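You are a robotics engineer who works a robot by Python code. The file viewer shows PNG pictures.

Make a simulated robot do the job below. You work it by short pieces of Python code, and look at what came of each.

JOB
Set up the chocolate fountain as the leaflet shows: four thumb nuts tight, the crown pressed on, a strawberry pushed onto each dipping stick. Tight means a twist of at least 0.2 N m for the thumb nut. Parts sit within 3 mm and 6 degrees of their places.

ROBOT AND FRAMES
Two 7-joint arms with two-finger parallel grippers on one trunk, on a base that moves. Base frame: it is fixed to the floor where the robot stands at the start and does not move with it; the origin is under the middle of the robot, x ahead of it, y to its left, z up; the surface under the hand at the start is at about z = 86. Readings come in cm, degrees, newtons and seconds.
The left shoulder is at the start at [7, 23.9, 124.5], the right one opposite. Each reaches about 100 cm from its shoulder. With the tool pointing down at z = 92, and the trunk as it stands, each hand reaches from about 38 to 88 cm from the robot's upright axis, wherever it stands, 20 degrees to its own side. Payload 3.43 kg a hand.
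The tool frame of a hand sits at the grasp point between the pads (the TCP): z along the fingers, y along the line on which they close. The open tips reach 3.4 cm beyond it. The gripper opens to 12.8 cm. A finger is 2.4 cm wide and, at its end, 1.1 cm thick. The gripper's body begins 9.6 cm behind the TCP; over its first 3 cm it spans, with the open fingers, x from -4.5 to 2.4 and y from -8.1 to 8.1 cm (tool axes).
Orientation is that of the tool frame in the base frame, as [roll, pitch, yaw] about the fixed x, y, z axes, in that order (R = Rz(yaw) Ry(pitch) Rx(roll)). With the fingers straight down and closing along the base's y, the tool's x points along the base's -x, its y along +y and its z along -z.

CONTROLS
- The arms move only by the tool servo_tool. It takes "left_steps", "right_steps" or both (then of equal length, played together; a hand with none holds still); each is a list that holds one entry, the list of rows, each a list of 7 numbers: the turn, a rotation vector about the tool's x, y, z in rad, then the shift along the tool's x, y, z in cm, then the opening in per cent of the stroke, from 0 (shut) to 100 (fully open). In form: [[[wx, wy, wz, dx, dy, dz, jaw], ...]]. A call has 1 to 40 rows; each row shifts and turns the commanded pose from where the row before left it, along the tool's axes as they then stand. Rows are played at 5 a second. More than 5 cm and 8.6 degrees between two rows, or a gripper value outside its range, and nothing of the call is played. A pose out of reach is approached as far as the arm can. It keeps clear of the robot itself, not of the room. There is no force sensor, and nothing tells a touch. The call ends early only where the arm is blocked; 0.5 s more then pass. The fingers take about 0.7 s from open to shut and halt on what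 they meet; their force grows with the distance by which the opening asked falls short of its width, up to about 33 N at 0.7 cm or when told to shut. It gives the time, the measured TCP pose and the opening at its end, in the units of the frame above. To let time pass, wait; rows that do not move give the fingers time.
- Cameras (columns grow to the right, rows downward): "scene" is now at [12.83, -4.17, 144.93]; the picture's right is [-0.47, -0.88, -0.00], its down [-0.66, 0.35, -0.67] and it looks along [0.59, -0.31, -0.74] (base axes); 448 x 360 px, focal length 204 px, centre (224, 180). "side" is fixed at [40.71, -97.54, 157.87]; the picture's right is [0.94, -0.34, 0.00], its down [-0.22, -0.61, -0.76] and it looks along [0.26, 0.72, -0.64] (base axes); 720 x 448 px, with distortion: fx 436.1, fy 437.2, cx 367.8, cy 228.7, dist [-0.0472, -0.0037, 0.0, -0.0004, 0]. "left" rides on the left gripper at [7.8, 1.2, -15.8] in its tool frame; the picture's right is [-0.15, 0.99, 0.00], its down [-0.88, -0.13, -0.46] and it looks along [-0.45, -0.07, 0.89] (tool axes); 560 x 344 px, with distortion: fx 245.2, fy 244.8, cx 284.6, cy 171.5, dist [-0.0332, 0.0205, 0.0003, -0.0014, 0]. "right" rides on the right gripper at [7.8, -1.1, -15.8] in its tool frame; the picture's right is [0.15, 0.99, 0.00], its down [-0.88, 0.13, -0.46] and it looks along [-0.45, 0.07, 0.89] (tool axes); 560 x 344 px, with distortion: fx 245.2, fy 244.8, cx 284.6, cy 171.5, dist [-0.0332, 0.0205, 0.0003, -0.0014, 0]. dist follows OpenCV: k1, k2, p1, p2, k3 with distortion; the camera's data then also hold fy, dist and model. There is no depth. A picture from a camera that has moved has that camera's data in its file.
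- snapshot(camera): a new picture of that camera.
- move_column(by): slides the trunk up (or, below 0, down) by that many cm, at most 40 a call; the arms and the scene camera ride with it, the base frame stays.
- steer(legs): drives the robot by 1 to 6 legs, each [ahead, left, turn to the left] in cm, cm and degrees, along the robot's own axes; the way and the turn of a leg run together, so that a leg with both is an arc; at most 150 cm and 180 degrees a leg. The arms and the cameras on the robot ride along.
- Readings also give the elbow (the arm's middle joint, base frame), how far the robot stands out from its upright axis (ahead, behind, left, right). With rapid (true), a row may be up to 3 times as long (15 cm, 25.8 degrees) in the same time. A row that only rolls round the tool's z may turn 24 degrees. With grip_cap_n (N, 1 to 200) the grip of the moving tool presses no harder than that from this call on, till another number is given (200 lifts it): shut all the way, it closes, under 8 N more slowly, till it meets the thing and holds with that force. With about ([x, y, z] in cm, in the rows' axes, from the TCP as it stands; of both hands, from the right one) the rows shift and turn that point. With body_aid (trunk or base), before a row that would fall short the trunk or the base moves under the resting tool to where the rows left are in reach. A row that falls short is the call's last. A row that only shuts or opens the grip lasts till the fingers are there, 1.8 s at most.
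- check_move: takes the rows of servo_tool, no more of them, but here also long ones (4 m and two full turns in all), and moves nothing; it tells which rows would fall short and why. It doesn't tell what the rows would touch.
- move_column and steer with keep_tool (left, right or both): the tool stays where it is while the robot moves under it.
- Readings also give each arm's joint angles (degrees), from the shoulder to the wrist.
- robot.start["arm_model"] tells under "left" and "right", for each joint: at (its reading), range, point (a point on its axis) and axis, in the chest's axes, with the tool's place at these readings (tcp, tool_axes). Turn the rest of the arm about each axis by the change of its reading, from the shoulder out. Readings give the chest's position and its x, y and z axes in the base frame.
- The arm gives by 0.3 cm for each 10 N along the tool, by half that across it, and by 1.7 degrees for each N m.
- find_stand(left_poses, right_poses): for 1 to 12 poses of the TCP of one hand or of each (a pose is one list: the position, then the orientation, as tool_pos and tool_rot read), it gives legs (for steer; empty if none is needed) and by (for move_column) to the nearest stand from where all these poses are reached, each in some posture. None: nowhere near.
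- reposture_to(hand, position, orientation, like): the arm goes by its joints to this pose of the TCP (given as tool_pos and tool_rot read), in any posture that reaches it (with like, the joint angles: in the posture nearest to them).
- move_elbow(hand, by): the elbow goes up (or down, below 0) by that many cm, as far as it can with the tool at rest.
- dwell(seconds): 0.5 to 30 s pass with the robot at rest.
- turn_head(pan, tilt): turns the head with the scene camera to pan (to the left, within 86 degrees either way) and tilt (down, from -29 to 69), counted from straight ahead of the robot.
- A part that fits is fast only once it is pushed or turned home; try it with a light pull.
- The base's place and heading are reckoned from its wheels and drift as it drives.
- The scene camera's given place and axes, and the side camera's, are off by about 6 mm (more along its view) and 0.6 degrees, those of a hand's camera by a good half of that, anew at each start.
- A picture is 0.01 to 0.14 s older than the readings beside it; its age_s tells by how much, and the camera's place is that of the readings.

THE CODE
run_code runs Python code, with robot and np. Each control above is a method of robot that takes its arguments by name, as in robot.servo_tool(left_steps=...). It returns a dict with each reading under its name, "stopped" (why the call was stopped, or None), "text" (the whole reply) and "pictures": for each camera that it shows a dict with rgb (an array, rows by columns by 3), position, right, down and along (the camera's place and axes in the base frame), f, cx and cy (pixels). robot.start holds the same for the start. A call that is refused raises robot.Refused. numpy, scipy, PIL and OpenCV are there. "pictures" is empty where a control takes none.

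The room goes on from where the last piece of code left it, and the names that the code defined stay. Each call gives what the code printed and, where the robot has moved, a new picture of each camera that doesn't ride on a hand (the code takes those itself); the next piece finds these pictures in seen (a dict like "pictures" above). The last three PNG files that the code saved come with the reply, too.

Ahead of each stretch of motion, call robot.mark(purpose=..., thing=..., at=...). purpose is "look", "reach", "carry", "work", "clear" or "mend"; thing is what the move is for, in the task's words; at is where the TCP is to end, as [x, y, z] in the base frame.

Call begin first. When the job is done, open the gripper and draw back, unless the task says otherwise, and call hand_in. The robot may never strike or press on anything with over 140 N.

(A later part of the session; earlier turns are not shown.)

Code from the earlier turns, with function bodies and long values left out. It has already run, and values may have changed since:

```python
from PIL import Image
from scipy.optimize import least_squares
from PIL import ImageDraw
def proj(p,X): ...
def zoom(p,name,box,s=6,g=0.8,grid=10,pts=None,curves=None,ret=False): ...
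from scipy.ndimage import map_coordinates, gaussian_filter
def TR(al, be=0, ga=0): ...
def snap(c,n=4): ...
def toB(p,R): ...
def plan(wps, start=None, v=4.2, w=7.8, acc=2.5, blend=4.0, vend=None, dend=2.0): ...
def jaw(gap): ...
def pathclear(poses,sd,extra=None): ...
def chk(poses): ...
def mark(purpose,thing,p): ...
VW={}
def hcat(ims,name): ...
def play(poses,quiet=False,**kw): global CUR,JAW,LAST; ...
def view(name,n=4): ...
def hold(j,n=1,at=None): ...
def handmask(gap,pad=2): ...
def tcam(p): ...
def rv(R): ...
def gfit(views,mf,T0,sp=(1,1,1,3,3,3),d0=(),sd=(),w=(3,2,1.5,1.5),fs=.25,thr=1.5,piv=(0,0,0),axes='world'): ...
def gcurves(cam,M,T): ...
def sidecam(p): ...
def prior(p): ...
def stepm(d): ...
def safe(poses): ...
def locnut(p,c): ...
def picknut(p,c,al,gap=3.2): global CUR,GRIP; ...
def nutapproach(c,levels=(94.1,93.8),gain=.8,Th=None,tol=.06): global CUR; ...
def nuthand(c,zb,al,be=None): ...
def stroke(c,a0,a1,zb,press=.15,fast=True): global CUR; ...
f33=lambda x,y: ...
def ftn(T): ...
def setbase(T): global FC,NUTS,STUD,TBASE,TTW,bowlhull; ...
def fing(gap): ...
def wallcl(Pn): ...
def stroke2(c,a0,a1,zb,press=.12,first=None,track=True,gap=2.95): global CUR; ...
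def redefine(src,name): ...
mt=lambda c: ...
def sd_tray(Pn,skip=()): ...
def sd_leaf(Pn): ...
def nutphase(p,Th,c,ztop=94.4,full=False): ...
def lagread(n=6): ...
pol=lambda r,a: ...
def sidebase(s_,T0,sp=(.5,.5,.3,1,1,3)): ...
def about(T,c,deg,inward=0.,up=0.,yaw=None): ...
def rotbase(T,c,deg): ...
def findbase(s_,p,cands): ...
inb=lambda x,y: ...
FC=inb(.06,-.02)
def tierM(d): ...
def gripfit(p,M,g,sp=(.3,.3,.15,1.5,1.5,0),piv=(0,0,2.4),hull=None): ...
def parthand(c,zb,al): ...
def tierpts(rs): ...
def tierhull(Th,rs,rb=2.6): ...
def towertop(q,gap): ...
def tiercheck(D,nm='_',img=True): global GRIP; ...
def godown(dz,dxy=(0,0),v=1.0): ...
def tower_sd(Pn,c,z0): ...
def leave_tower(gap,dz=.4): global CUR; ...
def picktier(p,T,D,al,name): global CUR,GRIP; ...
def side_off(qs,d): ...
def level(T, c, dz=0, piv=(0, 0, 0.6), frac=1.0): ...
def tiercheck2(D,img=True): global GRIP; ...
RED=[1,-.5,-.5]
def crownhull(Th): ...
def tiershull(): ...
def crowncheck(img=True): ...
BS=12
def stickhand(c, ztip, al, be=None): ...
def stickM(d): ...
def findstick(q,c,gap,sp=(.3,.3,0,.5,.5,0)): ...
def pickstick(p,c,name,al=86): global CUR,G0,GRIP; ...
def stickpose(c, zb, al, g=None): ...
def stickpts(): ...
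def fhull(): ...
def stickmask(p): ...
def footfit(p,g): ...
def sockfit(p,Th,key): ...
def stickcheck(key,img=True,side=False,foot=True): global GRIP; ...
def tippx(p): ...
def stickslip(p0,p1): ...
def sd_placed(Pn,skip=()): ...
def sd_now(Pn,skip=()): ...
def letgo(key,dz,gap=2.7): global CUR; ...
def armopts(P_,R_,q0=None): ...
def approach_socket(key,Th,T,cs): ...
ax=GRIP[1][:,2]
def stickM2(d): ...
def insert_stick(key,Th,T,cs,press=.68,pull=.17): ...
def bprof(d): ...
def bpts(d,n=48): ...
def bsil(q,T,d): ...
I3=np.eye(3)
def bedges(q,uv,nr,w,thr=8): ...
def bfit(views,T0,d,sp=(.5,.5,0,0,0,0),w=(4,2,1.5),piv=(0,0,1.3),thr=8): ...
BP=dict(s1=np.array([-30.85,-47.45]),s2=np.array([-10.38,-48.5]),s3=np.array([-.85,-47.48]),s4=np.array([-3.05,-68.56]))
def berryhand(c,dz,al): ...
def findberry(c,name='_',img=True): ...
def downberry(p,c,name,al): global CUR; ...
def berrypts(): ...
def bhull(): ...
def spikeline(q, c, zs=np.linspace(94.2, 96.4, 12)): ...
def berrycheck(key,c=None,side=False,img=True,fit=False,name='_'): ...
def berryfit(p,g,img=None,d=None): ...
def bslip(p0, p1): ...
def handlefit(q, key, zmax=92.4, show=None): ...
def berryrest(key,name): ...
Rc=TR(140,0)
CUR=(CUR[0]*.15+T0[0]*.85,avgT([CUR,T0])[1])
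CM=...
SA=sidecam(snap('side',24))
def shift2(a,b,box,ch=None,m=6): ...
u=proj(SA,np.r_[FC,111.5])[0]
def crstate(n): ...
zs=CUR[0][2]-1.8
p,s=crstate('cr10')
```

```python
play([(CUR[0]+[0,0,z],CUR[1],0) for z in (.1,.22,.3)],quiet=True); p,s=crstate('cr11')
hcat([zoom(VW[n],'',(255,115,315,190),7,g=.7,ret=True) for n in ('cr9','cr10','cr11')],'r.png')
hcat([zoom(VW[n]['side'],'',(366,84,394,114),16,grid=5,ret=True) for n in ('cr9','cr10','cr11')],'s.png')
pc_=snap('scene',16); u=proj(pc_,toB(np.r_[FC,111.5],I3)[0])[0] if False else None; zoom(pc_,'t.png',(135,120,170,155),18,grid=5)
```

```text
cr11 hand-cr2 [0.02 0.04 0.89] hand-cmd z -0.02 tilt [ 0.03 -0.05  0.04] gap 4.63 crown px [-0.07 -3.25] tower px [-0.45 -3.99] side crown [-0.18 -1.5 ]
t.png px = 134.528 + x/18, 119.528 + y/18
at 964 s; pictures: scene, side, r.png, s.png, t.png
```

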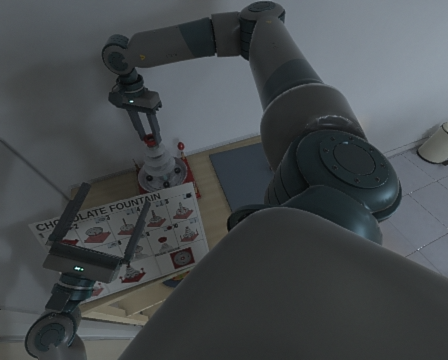

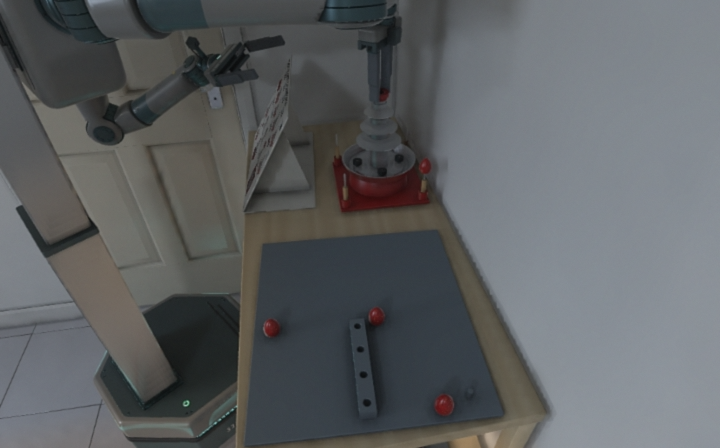

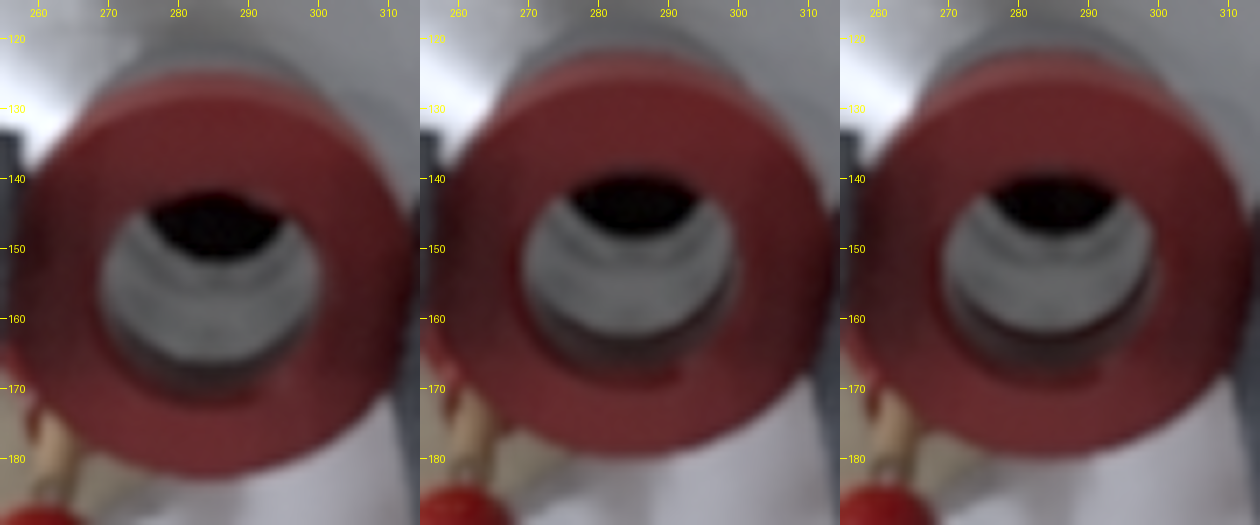

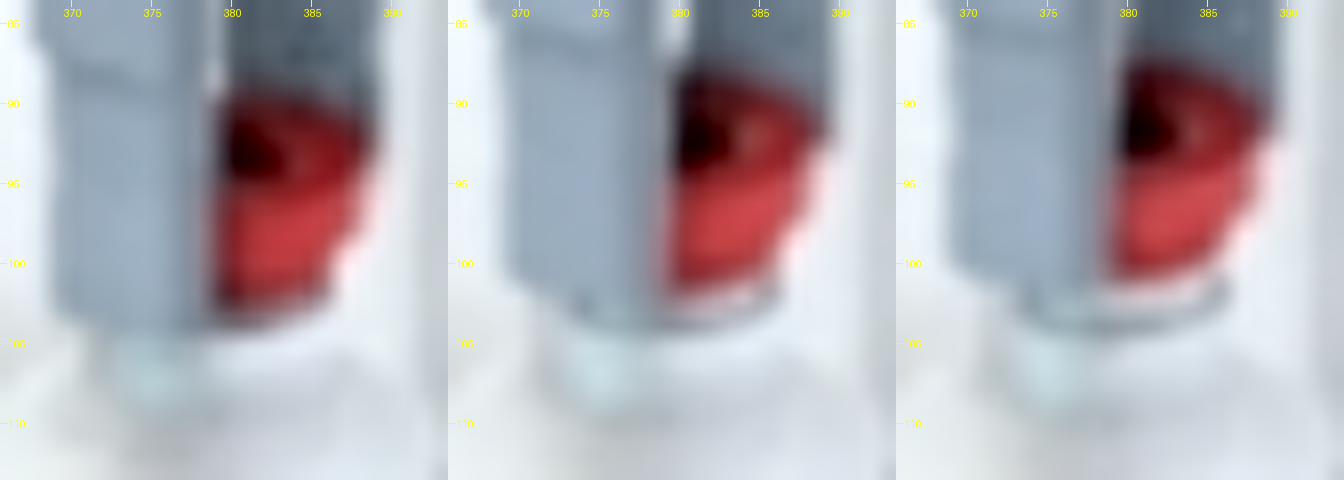

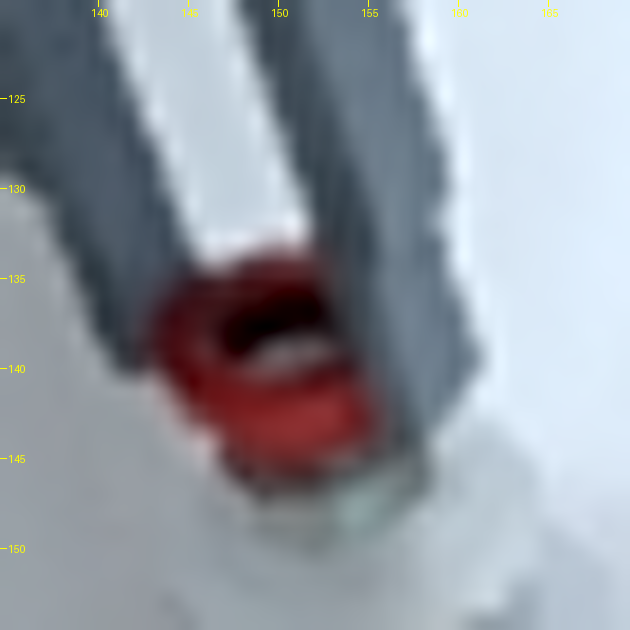

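```python
mark('mend','crown',CUR[0]+[0,0,3.6])
play([(CUR[0]+[0,0,z],CUR[1],0) for z in (0,.05,.5,1.5,2.7,3.5,3.7,3.5,2.8,1.9,1.3,1.1)],quiet=True,grip_cap_n=200); p,s=crstate('cr12')
hcat([zoom(VW[n],'',(255,110,315,190),8,g=.7,ret=True) for n in ('cr4','cr12')],'r.png')
hcat([zoom(VW[n]['side'] if 'side' in VW[n] else SA,'',(366,80,394,114),18,grid=5,ret=True) for n in ('cr2','cr12')],'s.png')
```

```text
cr12 hand-cr2 [0.1  0.04 1.99] hand-cmd z -0.02 tilt [0.03 0.05 0.06] gap 4.56 crown px [ 0.55 -3.12] tower px [-0.63 -7.86] side crown [ 0.01 -6.24]
at 967 s; pictures: scene, side, r.png, s.png
```

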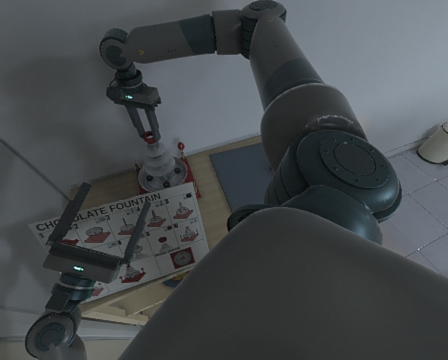

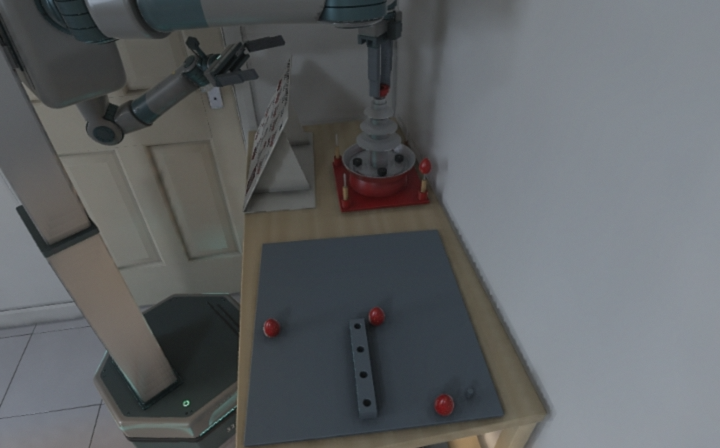

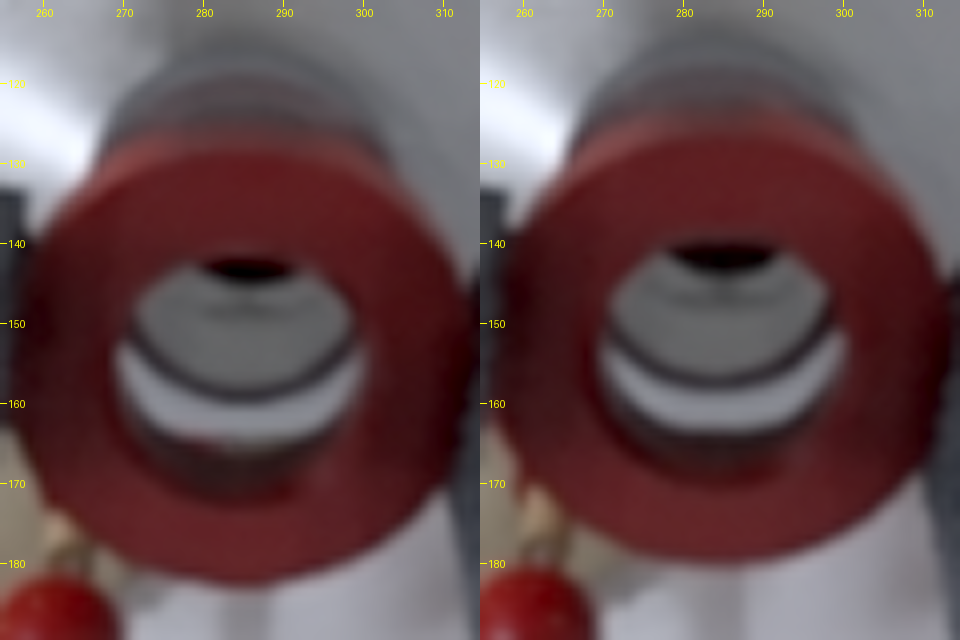

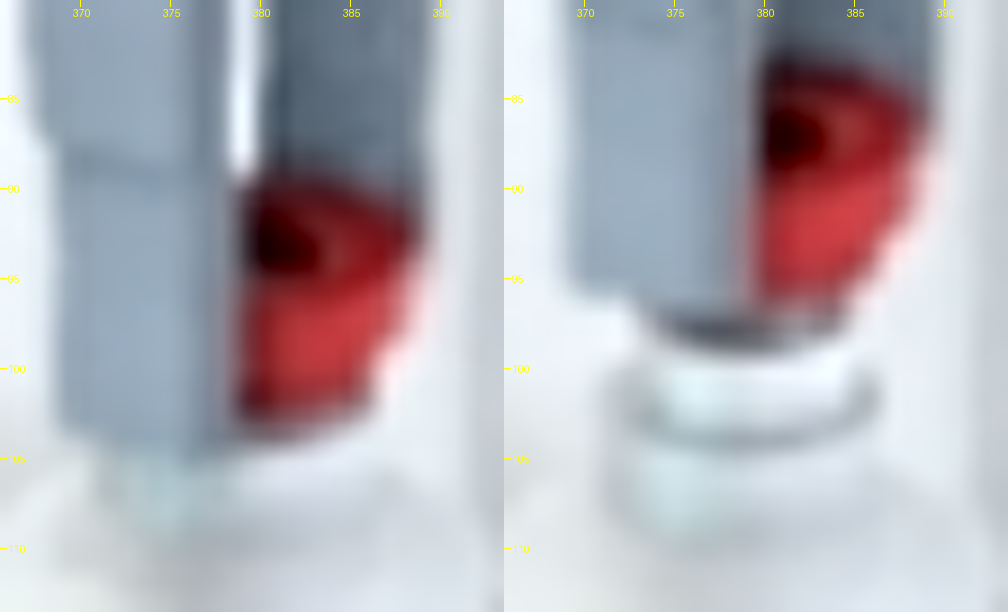

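```python
mark('work','crown',CUR[0]+[.06,-.15,-1.8])
e=np.array([.06,-.15,0]); play([(CUR[0]+e*t+[0,0,z],CUR[1],0) for t,z in ((.7,-.12),(1,-.4),(1,-.75),(1,-1.05),(1,-1.25))],quiet=True); p,s=crstate('cr13')
assert (prior(p)[0]-CUR[0])[2]<.22
play([(CUR[0]+[0,0,z],CUR[1],0) for z in (-.2,-.5,-.85,-1.2,-1.45,-1.55,-1.55)],quiet=True); p,s=crstate('cr14')
hcat([zoom(VW[n],'',(255,110,315,190),7,g=.7,ret=True) for n in ('cr8','cr13','cr14')],'r.png')
hcat([zoom(VW[n]['side'],'',(366,80,394,114),15,grid=5,ret=True) for n in ('cr8','cr13','cr14')],'s.png')
```

```text
cr13 hand-cr2 [ 0.01 -0.1   0.83] hand-cmd z 0.07 tilt [-0.03  0.05  0.02] gap 4.56 crown px [ 0.07 -2.94] tower px [ 0.53 -3.97] side crown [-0.1  -1.25]
cr14 hand-cr2 [ 0.05 -0.07  0.39] hand-cmd z 1.19 tilt [ 0.26 -0.19  0.16] gap 4.56 crown px [-0.18 -2.94] tower px [-0.02 -2.41] side crown [-0.15  0.18]
at 970 s; pictures: scene, side, r.png, s.png
```

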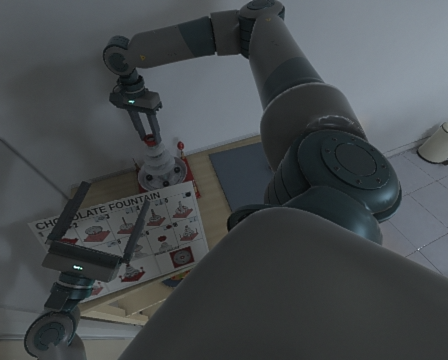

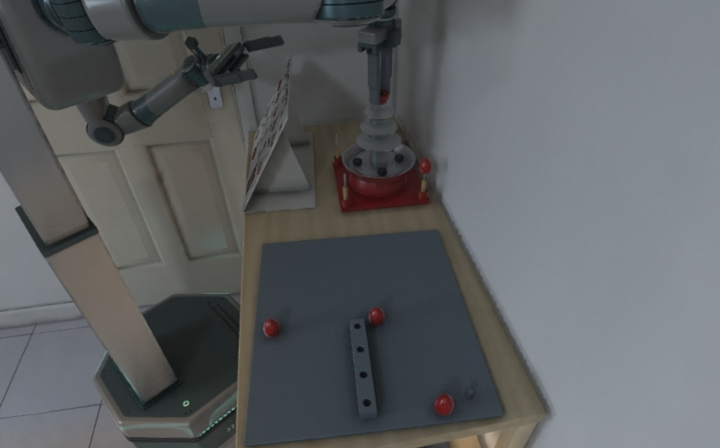

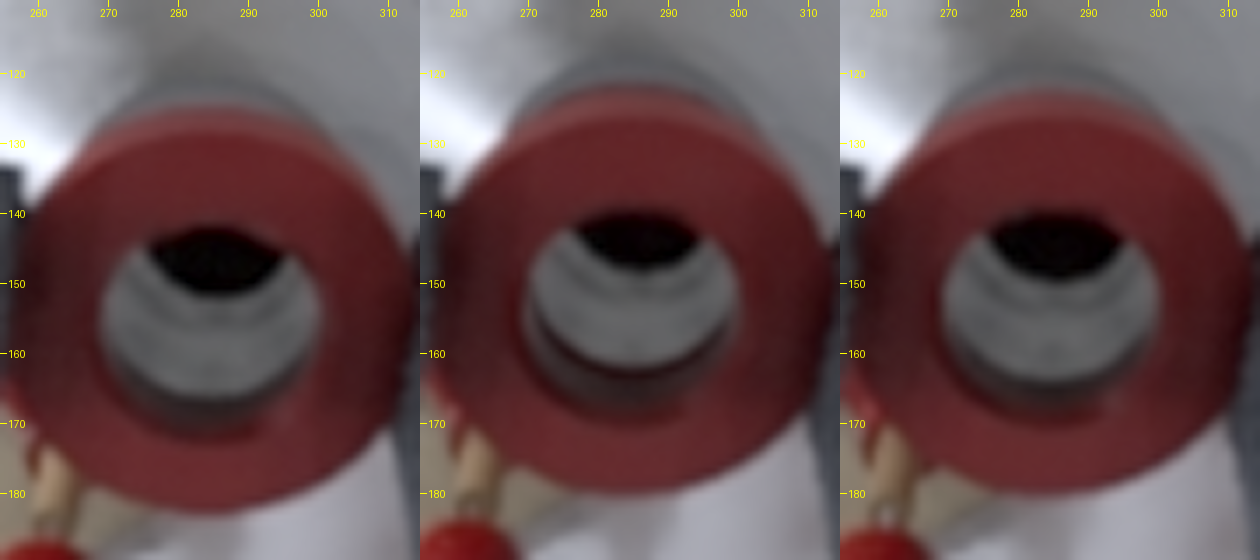

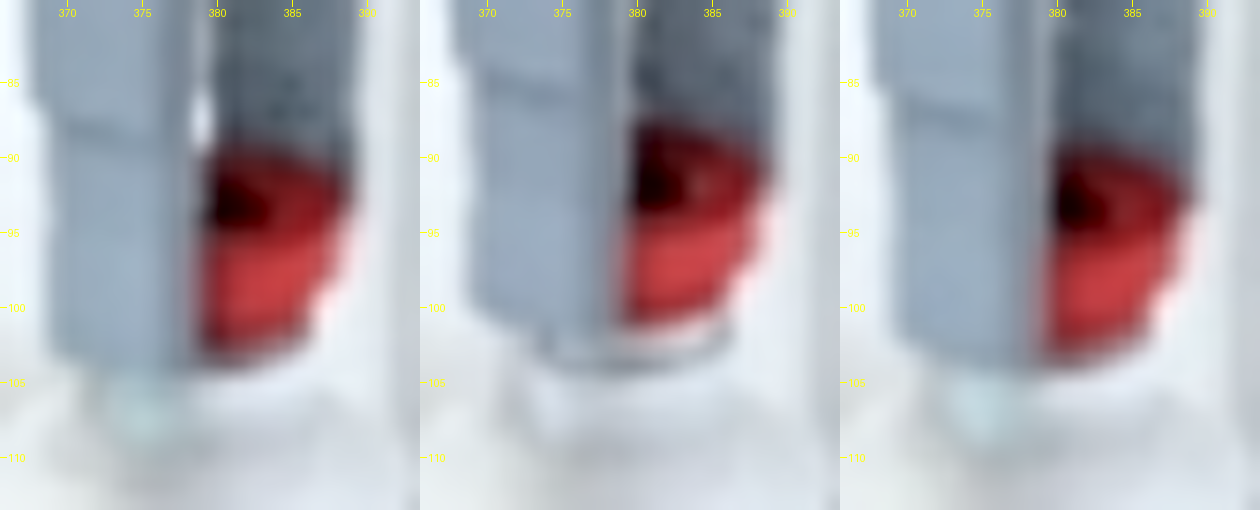

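```python
up=(CUR[0]+[0,0,.95],CUR[1])
play([(CUR[0]+[0,0,z],CUR[1],0) for z in (.3,.7,.95)]+[(*up,jaw(5.2))],quiet=True); p,s=crstate('cr15')
q=tcam(p); g,_,i=gfit([(q,handmask(p['gap'],0))],lambda d:CM,(np.array([.1,0,2.2]),np.diag([1.,-1,-1])),sp=(.3,.3,.001,0,0,0),w=(3,2,1.5)); print('crown in tool',g[0],i['n'],i['inl'])
zoom(q,'r.png',(245,110,325,195),9,g=.7,curves=gcurves(q,CM,g))
print('fingers', [np.round(proj(q,np.array([[0,s_*p['gap']/2,2.2]]))[0],1) for s_ in (-1,1)])
hcat([zoom(VW[n]['side'] if 'side' in VW[n] else SA,'',(366,80,394,114),15,grid=5,ret=True) for n in ('cr2','cr14','cr15')],'s.png')
```

```text
cr15 hand-cr2 [ 0.03 -0.16  0.24] hand-cmd z 0.08 tilt [ 0.26 -0.14  0.19] gap 5.19 crown px [ 0.64 -2.35] tower px [ 0.53 -2.15] side crown [ 0.01 -0.04]
crown in tool [0.14 0.06 2.2 ] 53 41
r.png px = 244.556 + x/9, 109.556 + y/9
fingers [array([252.3, 151.9]), array([315.9, 160.8])]
at 971 s; pictures: scene, side, r.png, s.png
```

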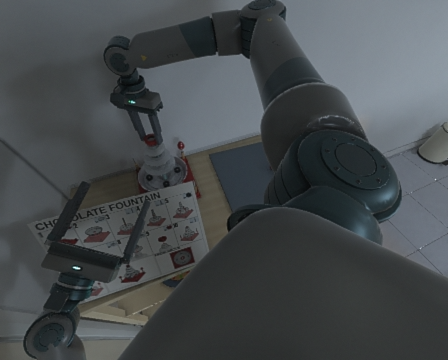

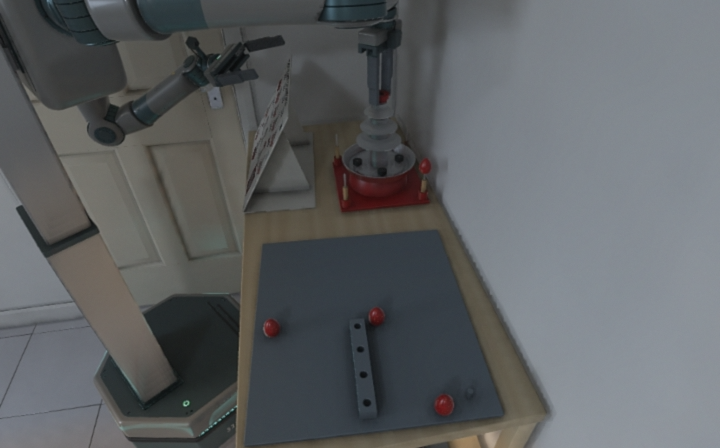

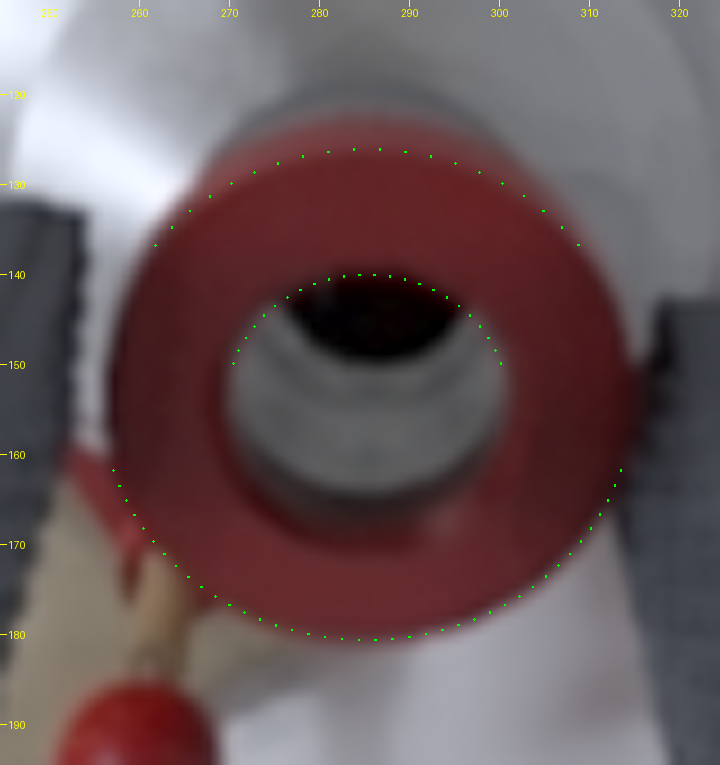

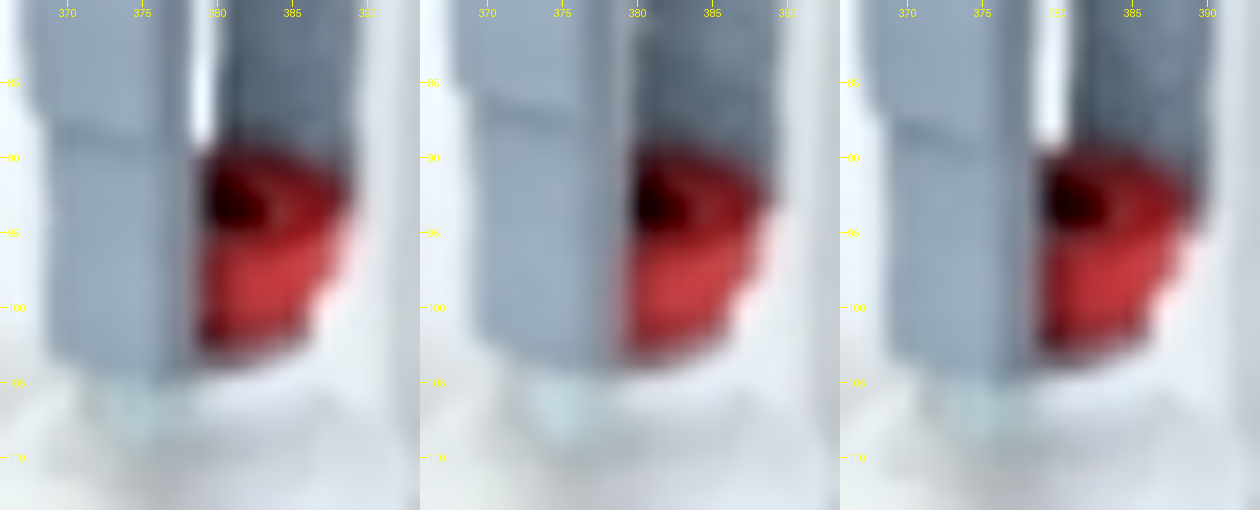

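```python
dn=(CUR[0]+CUR[1][:,1]*.04,CUR[1]); mark('work','crown',dn[0]+[0,0,.6])
play([(*dn,jaw(5.2)),(*dn,0)],quiet=True,grip_cap_n=2); p,s=crstate('cr16')
play([(CUR[0]+[0,0,z],CUR[1],0) for z in (.08,.2,.34,.48,.6)],quiet=True); p,s=crstate('cr17')
hcat([zoom(VW[n],'',(250,110,320,190),8,g=.7,ret=True) for n in ('cr16','cr17')],'r.png')
hcat([zoom(VW[n]['side'],'',(366,80,394,114),18,grid=5,ret=True) for n in ('cr16','cr17')],'s.png')
```

```text
cr16 hand-cr2 [ 0.23 -0.16  0.15] hand-cmd z -0.01 tilt [0.26 0.11 0.12] gap 4.61 crown px [ 0.07 -2.99] tower px [ 0.28 -2.75] side crown [ 0.22 -0.02]
cr17 hand-cr2 [ 0.06 -0.12  0.87] hand-cmd z 0.11 tilt [0.26 0.1  0.12] gap 4.62 crown px [-0.03 -3.64] tower px [-0.27 -4.33] side crown [ 0.01 -1.5 ]
at 973 s; pictures: scene, side, r.png, s.png
```

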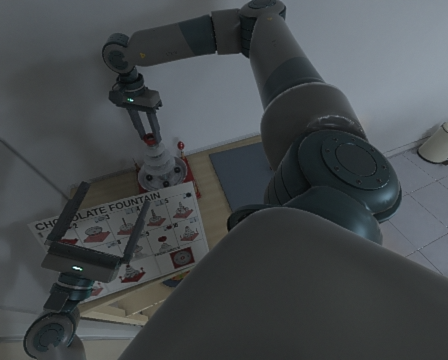

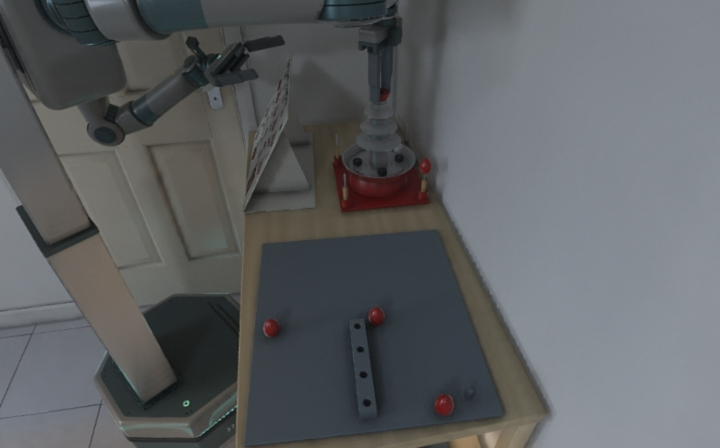

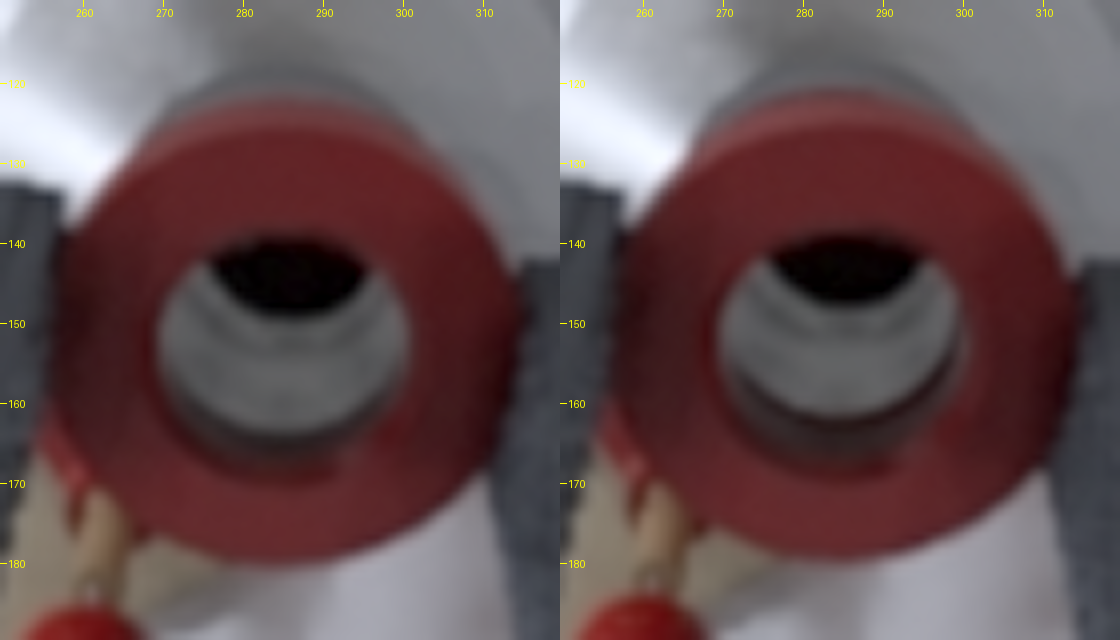

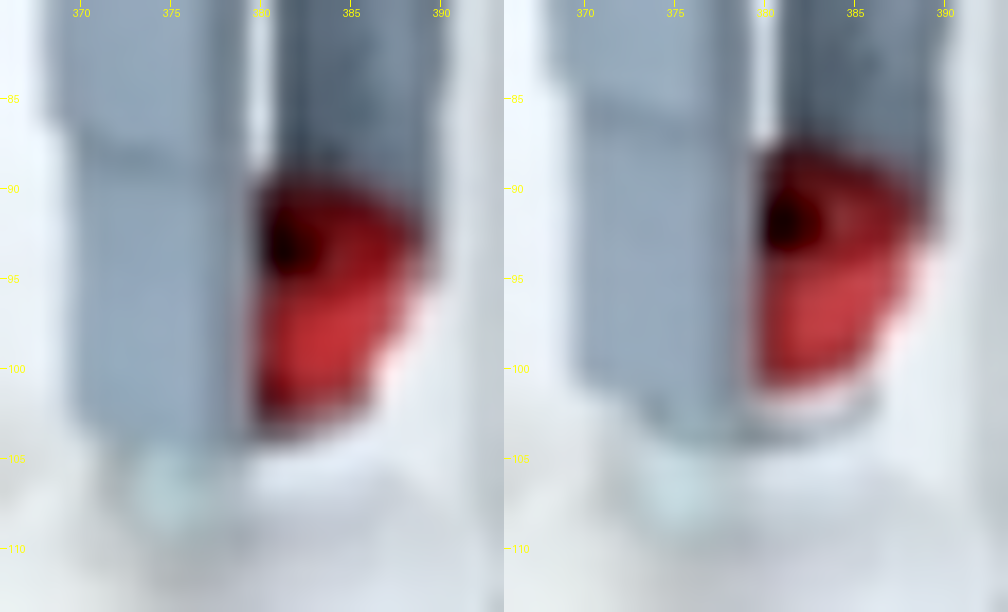

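```python
mark('mend','crown',CUR[0]+[0,0,2.1])
play([(CUR[0]+[0,0,z],CUR[1],0) for z in (0,.05,.5,1.3,2.0,2.2,2.0,1.5,1.0,.6,.3,.1)],quiet=True,grip_cap_n=200); p,s=crstate('cr18')
assert (prior(p)[0]-CUR[0])[2]<.28
mark('work','crown',CUR[0]-[0,0,.6])
play([(CUR[0]+[0,0,z],CUR[1],0) for z in (-.2,-.5,-.9,-1.3,-1.6,-1.8)],quiet=True); p,s=crstate('cr19')
godown(-.35,v=.3); p,s=crstate('cr20')
hcat([zoom(VW[n],'',(255,110,315,190),7,g=.7,ret=True) for n in ('cr18','cr19','cr20')],'r.png')
hcat([zoom(VW[n]['side'],'',(366,80,394,114),15,grid=5,ret=True) for n in ('cr18','cr19','cr20')],'s.png')
```

```text
cr18 hand-cr2 [ 0.19 -0.12  0.8 ] hand-cmd z -0.06 tilt [0.29 0.18 0.07] gap 4.55 crown px [-0.05 -3.63] tower px [-0.2  -5.35] side crown [ 0.23 -1.81]
cr19 hand-cr2 [-0.01 -0.11  0.26] hand-cmd z 1.2 tilt [0.26 0.16 0.11] gap 4.55 crown px [-0.01 -3.58] tower px [ 0.32 -3.08] side crown [ 0.2  -0.02]
cr20 hand-cr2 [ 0.18 -0.13  0.17] hand-cmd z 1.46 tilt [0.27 0.12 0.14] gap 4.58 crown px [ 0.05 -3.03] tower px [ 0.17 -2.69] side crown [ 0.23 -0.06]
at 979 s; pictures: scene, side, r.png, s.png
```

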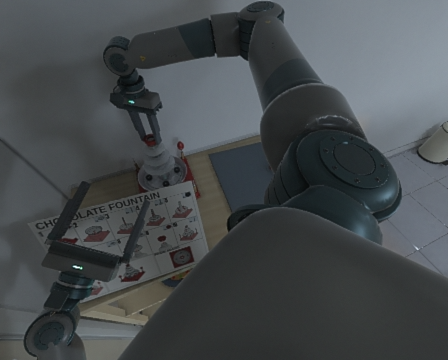

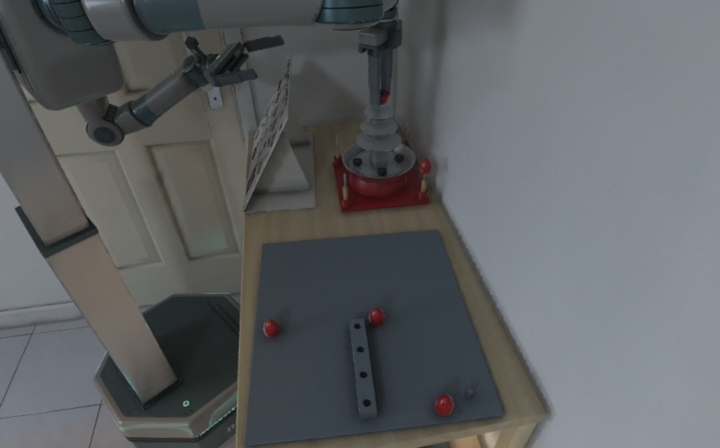

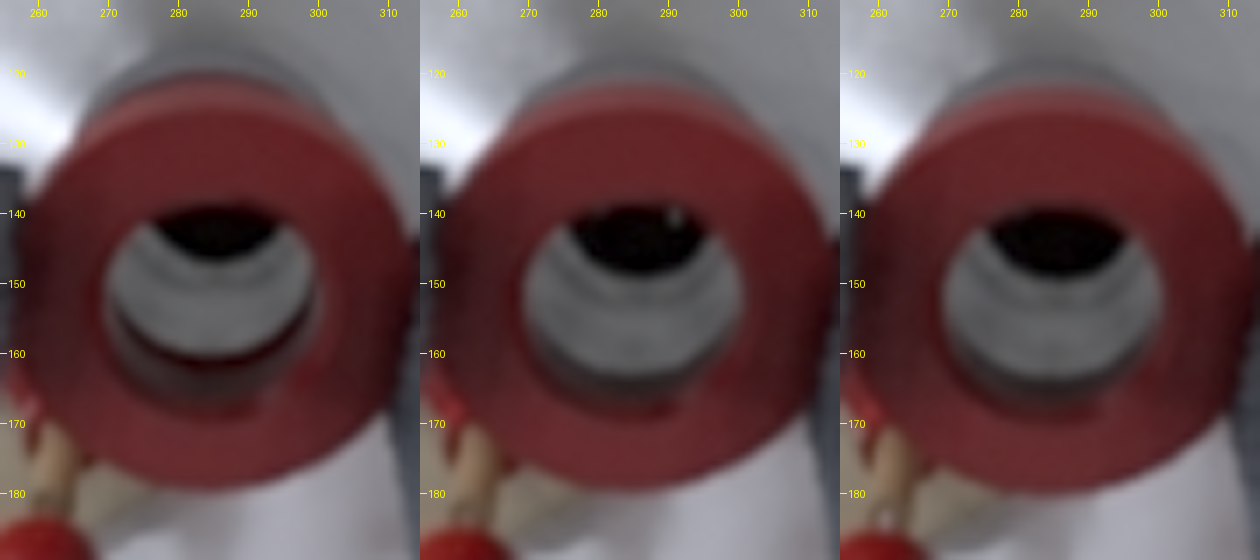

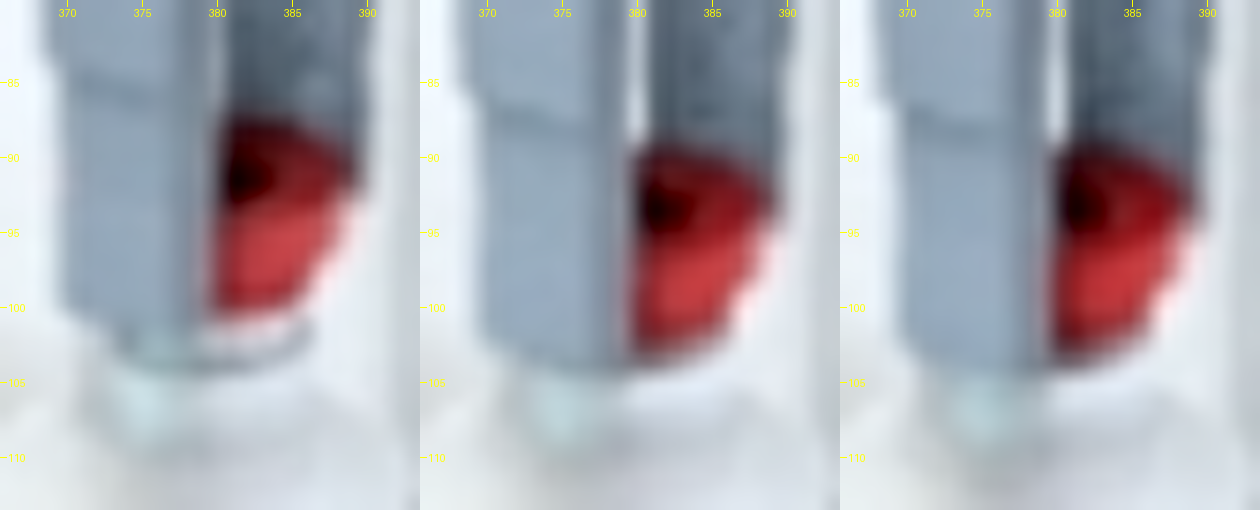

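```python
import matplotlib
matplotlib.use('Agg'); import matplotlib.pyplot as plt
fig,ax=plt.subplots(1,2,figsize=(14,7))
for n,lab in (('cr19','seat'),('cr15','seat open'),('cr10','+.27'),('cr17','+.42'),('cr18','+.52'),('cr12','+1.77')):
    a=VW[n]['rgb']; r=np.arange(152,186,.1); v=np.stack([np.mean([map_coordinates(a[...,k],[r,np.full_like(r,c)],order=3) for c in (282,283,284,285)],0) for k in range(3)],-1)
    m=(r>176); e=r[m][np.argmax(np.gradient(v[m,1]))]
    ax[0].plot(r-e,v[:,1],label=n+' '+lab); ax[1].plot(r-e,v[:,0]-v[:,1])
ax[0].legend(); ax[0].set_ylim(0,130); ax[0].grid(); ax[1].grid(); plt.tight_layout(); plt.savefig('s.png',dpi=90)
hcat([zoom(VW[n],'',(264,136,304,176),11,g=.45,ret=True) for n in ('cr15','cr18','cr12')],'r.png')
hcat([zoom(VW[n],'',(240,105,330,200),7,g=.6,ret=True) for n in ('o1','o2')],'t.png')
```

```text
Traceback (most recent call last):
  File "code262", line 1, in <module>
    import matplotlib
ModuleNotFoundError: No module named 'matplotlib'
at 979 s; pictures: none, as the robot has not moved
```

```python
im=Image.new('RGB',(1300,700),'white'); d=ImageDraw.Draw(im); cols=['black','gray','red','orange','green','blue']
for x in range(-26,6,2): d.line([(x+27)*40,0,(x+27)*40,700],fill=(225,225,225)); d.text(((x+27)*40,685),str(x),fill='black')
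for j,(n,lab) in enumerate((('cr19','seat'),('cr15','seat open'),('cr10','+.27'),('cr17','+.42'),('cr18','+.52'),('cr12','+1.77'))):
    a=VW[n]['rgb']; r=np.arange(152,186,.1); v=np.stack([np.mean([map_coordinates(a[...,k],[r,np.full_like(r,c)],order=3) for c in (282,283,284,285)],0) for k in range(3)],-1)
    m=(r>176); e=r[m][np.argmax(np.gradient(v[m,1]))]
    d.line([((x-e+27)*40,680-y*5) for x,y in zip(r,v[:,1])],fill=cols[j],width=2); d.text((600,10+14*j),n+' '+lab,fill=cols[j])
im.save('s.png')
hcat([zoom(VW[n],'',(264,136,304,176),11,g=.45,ret=True) for n in ('cr15','cr18','cr12')],'r.png')
hcat([zoom(VW[n],'',(240,105,330,200),7,g=.6,ret=True) for n in ('o1','o2')],'t.png')
```

```text
at 979 s; pictures: s.png, r.png, t.png
```

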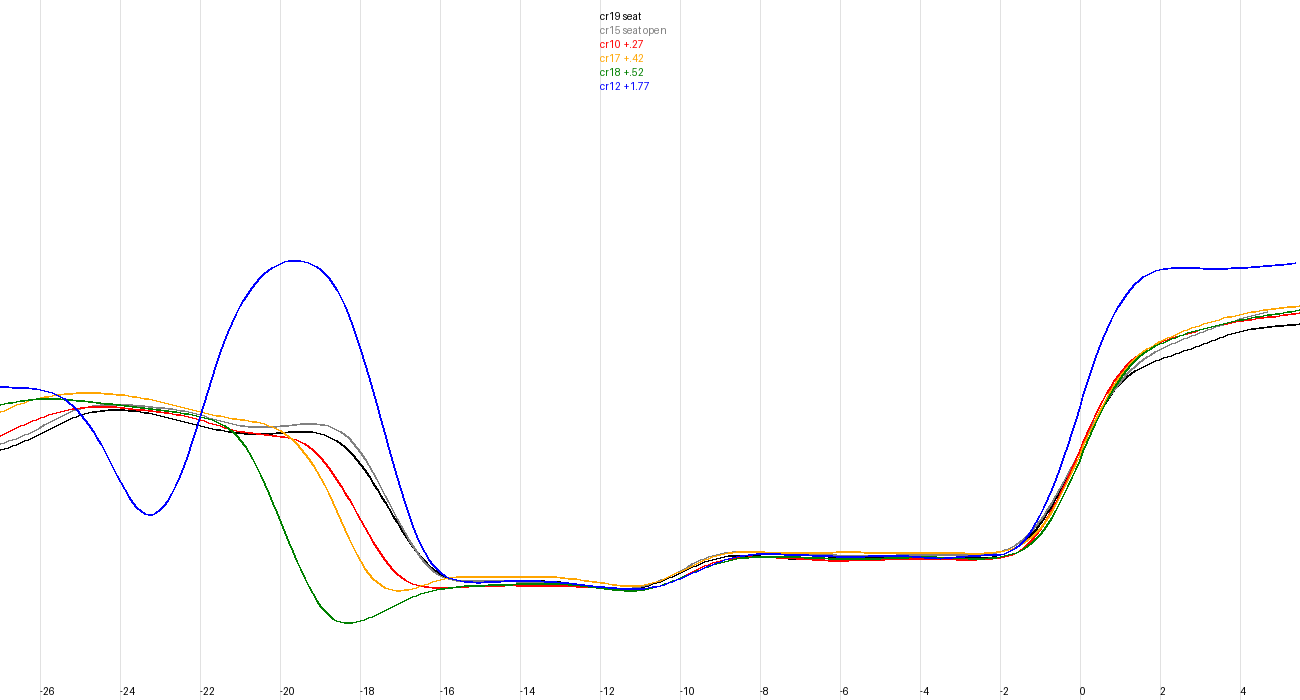

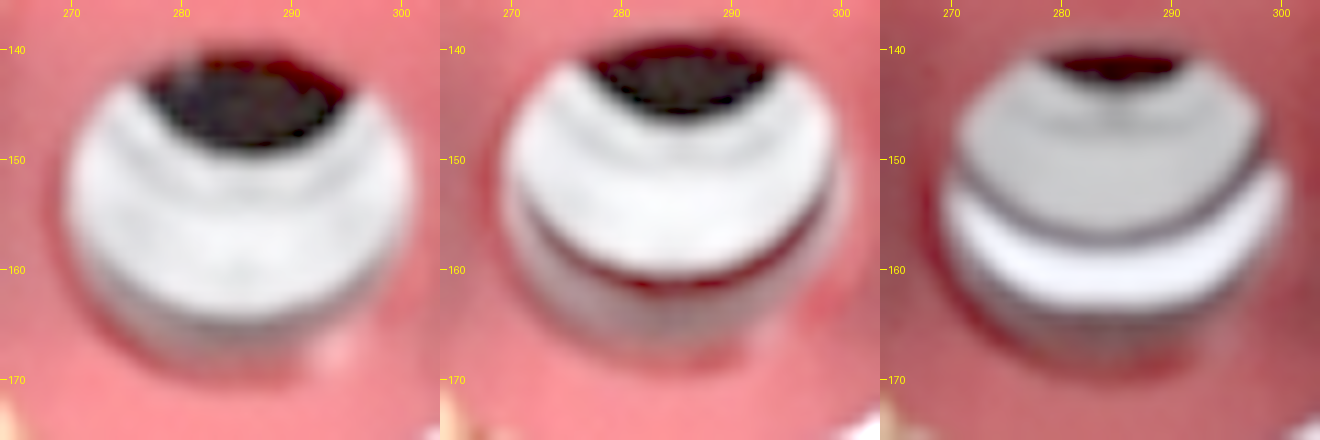

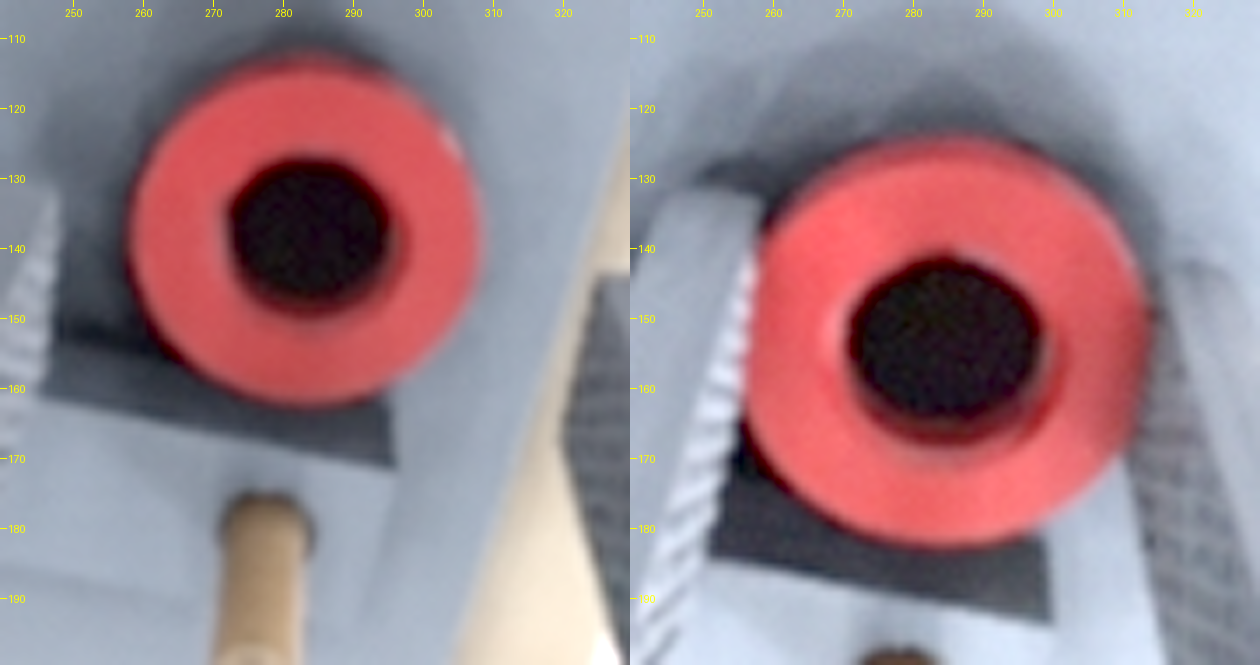

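```python
play([(CUR[0]+[0,0,z],CUR[1],0) for z in (.3,.75,1.15,1.38,1.44)],quiet=True); p,s=crstate('cr21')
mark('work','crown',CUR[0]+[0,0,.55])
play([(CUR[0]+[0,0,z],CUR[1],0) for z in (0,0,.0,.08,.2,.33,.46,.55)],quiet=True,grip_cap_n=1); p,s=crstate('cr22')
hcat([zoom(VW[n],'',(250,110,320,190),8,g=.7,ret=True) for n in ('cr21','cr22')],'r.png')
hcat([zoom(VW[n]['side'],'',(366,80,394,114),18,grid=5,ret=True) for n in ('cr21','cr22')],'s.png')
```

```text
cr21 hand-cr2 [ 0.19 -0.11  0.16] hand-cmd z 0.01 tilt [0.32 0.25 0.21] gap 4.53 crown px [ 0.1  -2.49] tower px [ 0.22 -2.26] side crown [ 0.21 -0.08]
cr22 hand-cr2 [ 0.06 -0.13  0.63] hand-cmd z -0.07 tilt [-0.12 -0.07  0.11] gap 4.64 crown px [ 0.01 -5.73] tower px [ 0.46 -4.82] side crown [0.14 0.  ]
at 982 s; pictures: scene, side, r.png, s.png
```

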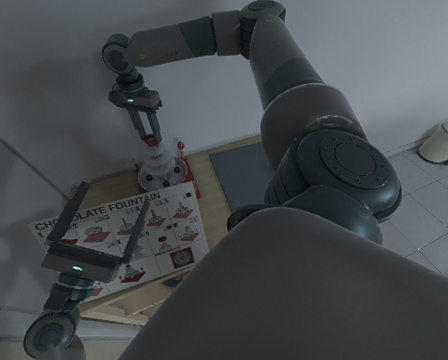

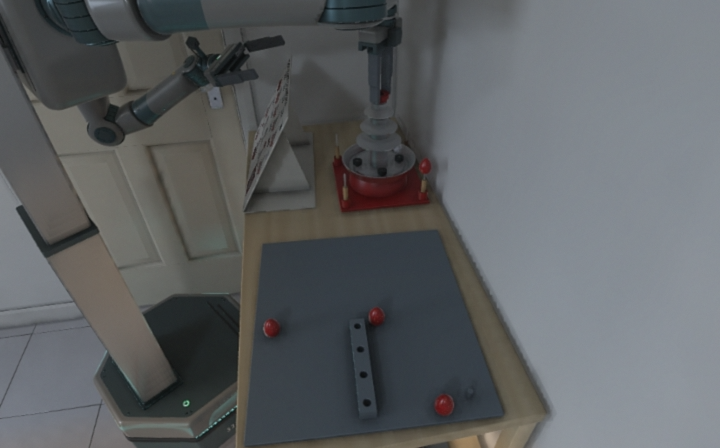

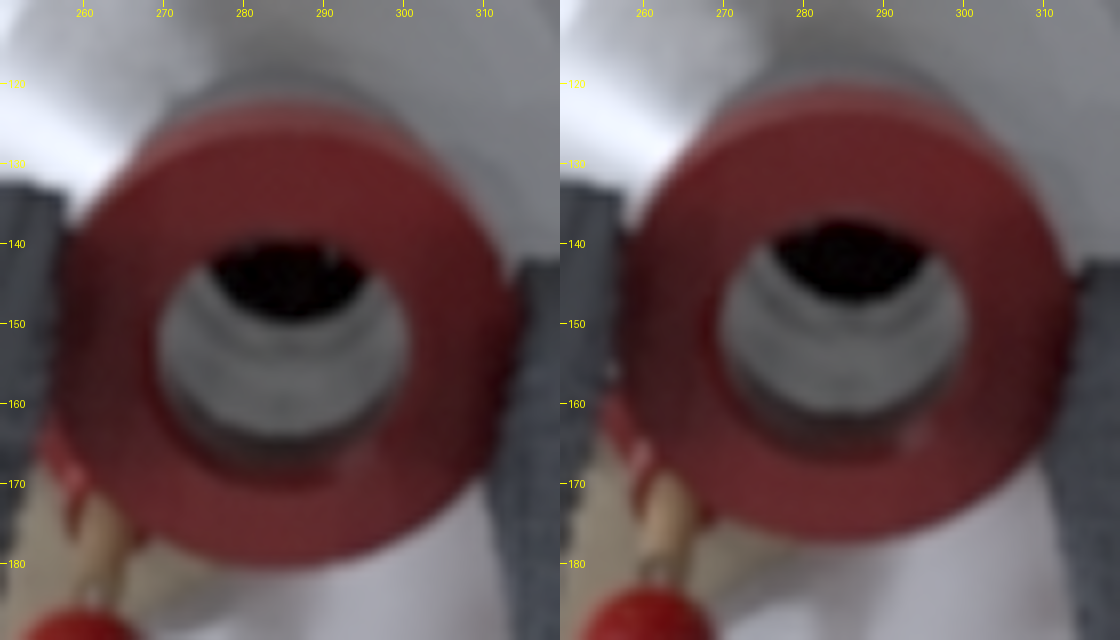

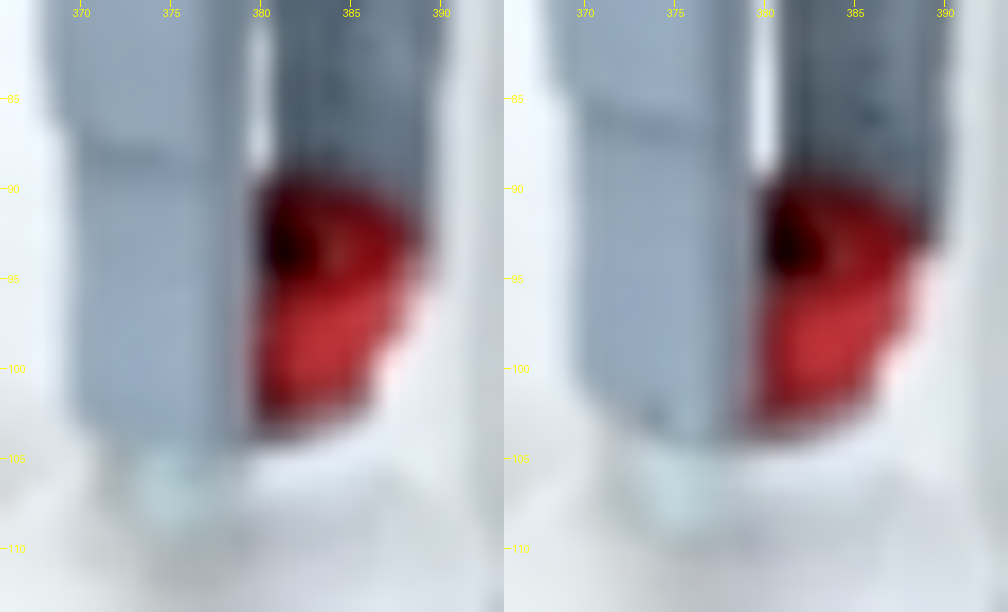

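```python
G=berryhand(BP['s4'],4.6,100)
wps=[(CUR[0]+[0,0,3.5],CUR[1],jaw(6.2),2),(np.array([-1,-20,117.]),TR(125,5),jaw(5.6),8),(G[0]+[0,6,6],TR(102,BS),jaw(5),5),(*G,jaw(5))]
ps=plan(wps,start=(*CUR,jaw(6.2))); print(len(ps),pathclear(ps,sd_now)); ps=hold(jaw(6.2),1)+ps; chk(ps); print(armopts(*berryhand(BP['s4'],0,100)))
```

```text
21 [ 0.7  2.7  2.4  3.6  7.3  9.5  9.7  9.8 10.  10.1 10.3 10.5 10.6 10.8 11.  11.2 10.   6.7  3.7  1.8  1.2]
22 rows: every row is in reach
[  49.   88. -114.   53.  -55.   37. -111.] [-26. -51. 137.] forearm axis to tower 57.4 to leaflet 39.5
[  -8.   88.  -53.   53.  -61.   39. -109.] [-27. -52. 136.] forearm axis to tower 57.7 to leaflet 39.7
[ -32.   86.  -25.   53.  -67.   41. -107.] [-27. -53. 135.] forearm axis to tower 57.8 to leaflet 39.8
[ -39.   84.  -12.   53.  -72.   43. -106.] [-28. -53. 135.] forearm axis to tower 57.9 to leaflet 39.8
[ -42.   82.   -5.   53.  -77.   46. -105.] [-29. -54. 134.] forearm axis to tower 58.0 to leaflet 39.9
[ -42.   80.   -0.   53.  -82.   48. -104.] [-30. -54. 133.] forearm axis to tower 58.0 to leaflet 39.9
[ 160.  123. -141.   53. -135.   77. -115.] [-35. -51. 119.] forearm axis to tower 56.2 to leaflet 37.4
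[ 162.  125. -138.   53. -139.   79. -117.] [-35. -50. 118.] forearm axis to tower 55.7 to leaflet 36.9
[ 156.  120. -146.   53. -127.   74. -112.] [-35. -52. 121.] forearm axis to tower 57.0 to leaflet 38.2
[ 158.  122. -144.   53. -131.   76. -113.] [-35. -52. 120.] forearm axis to tower 56.6 to leaflet 37.8
None
at 982 s; pictures: scene, side
```

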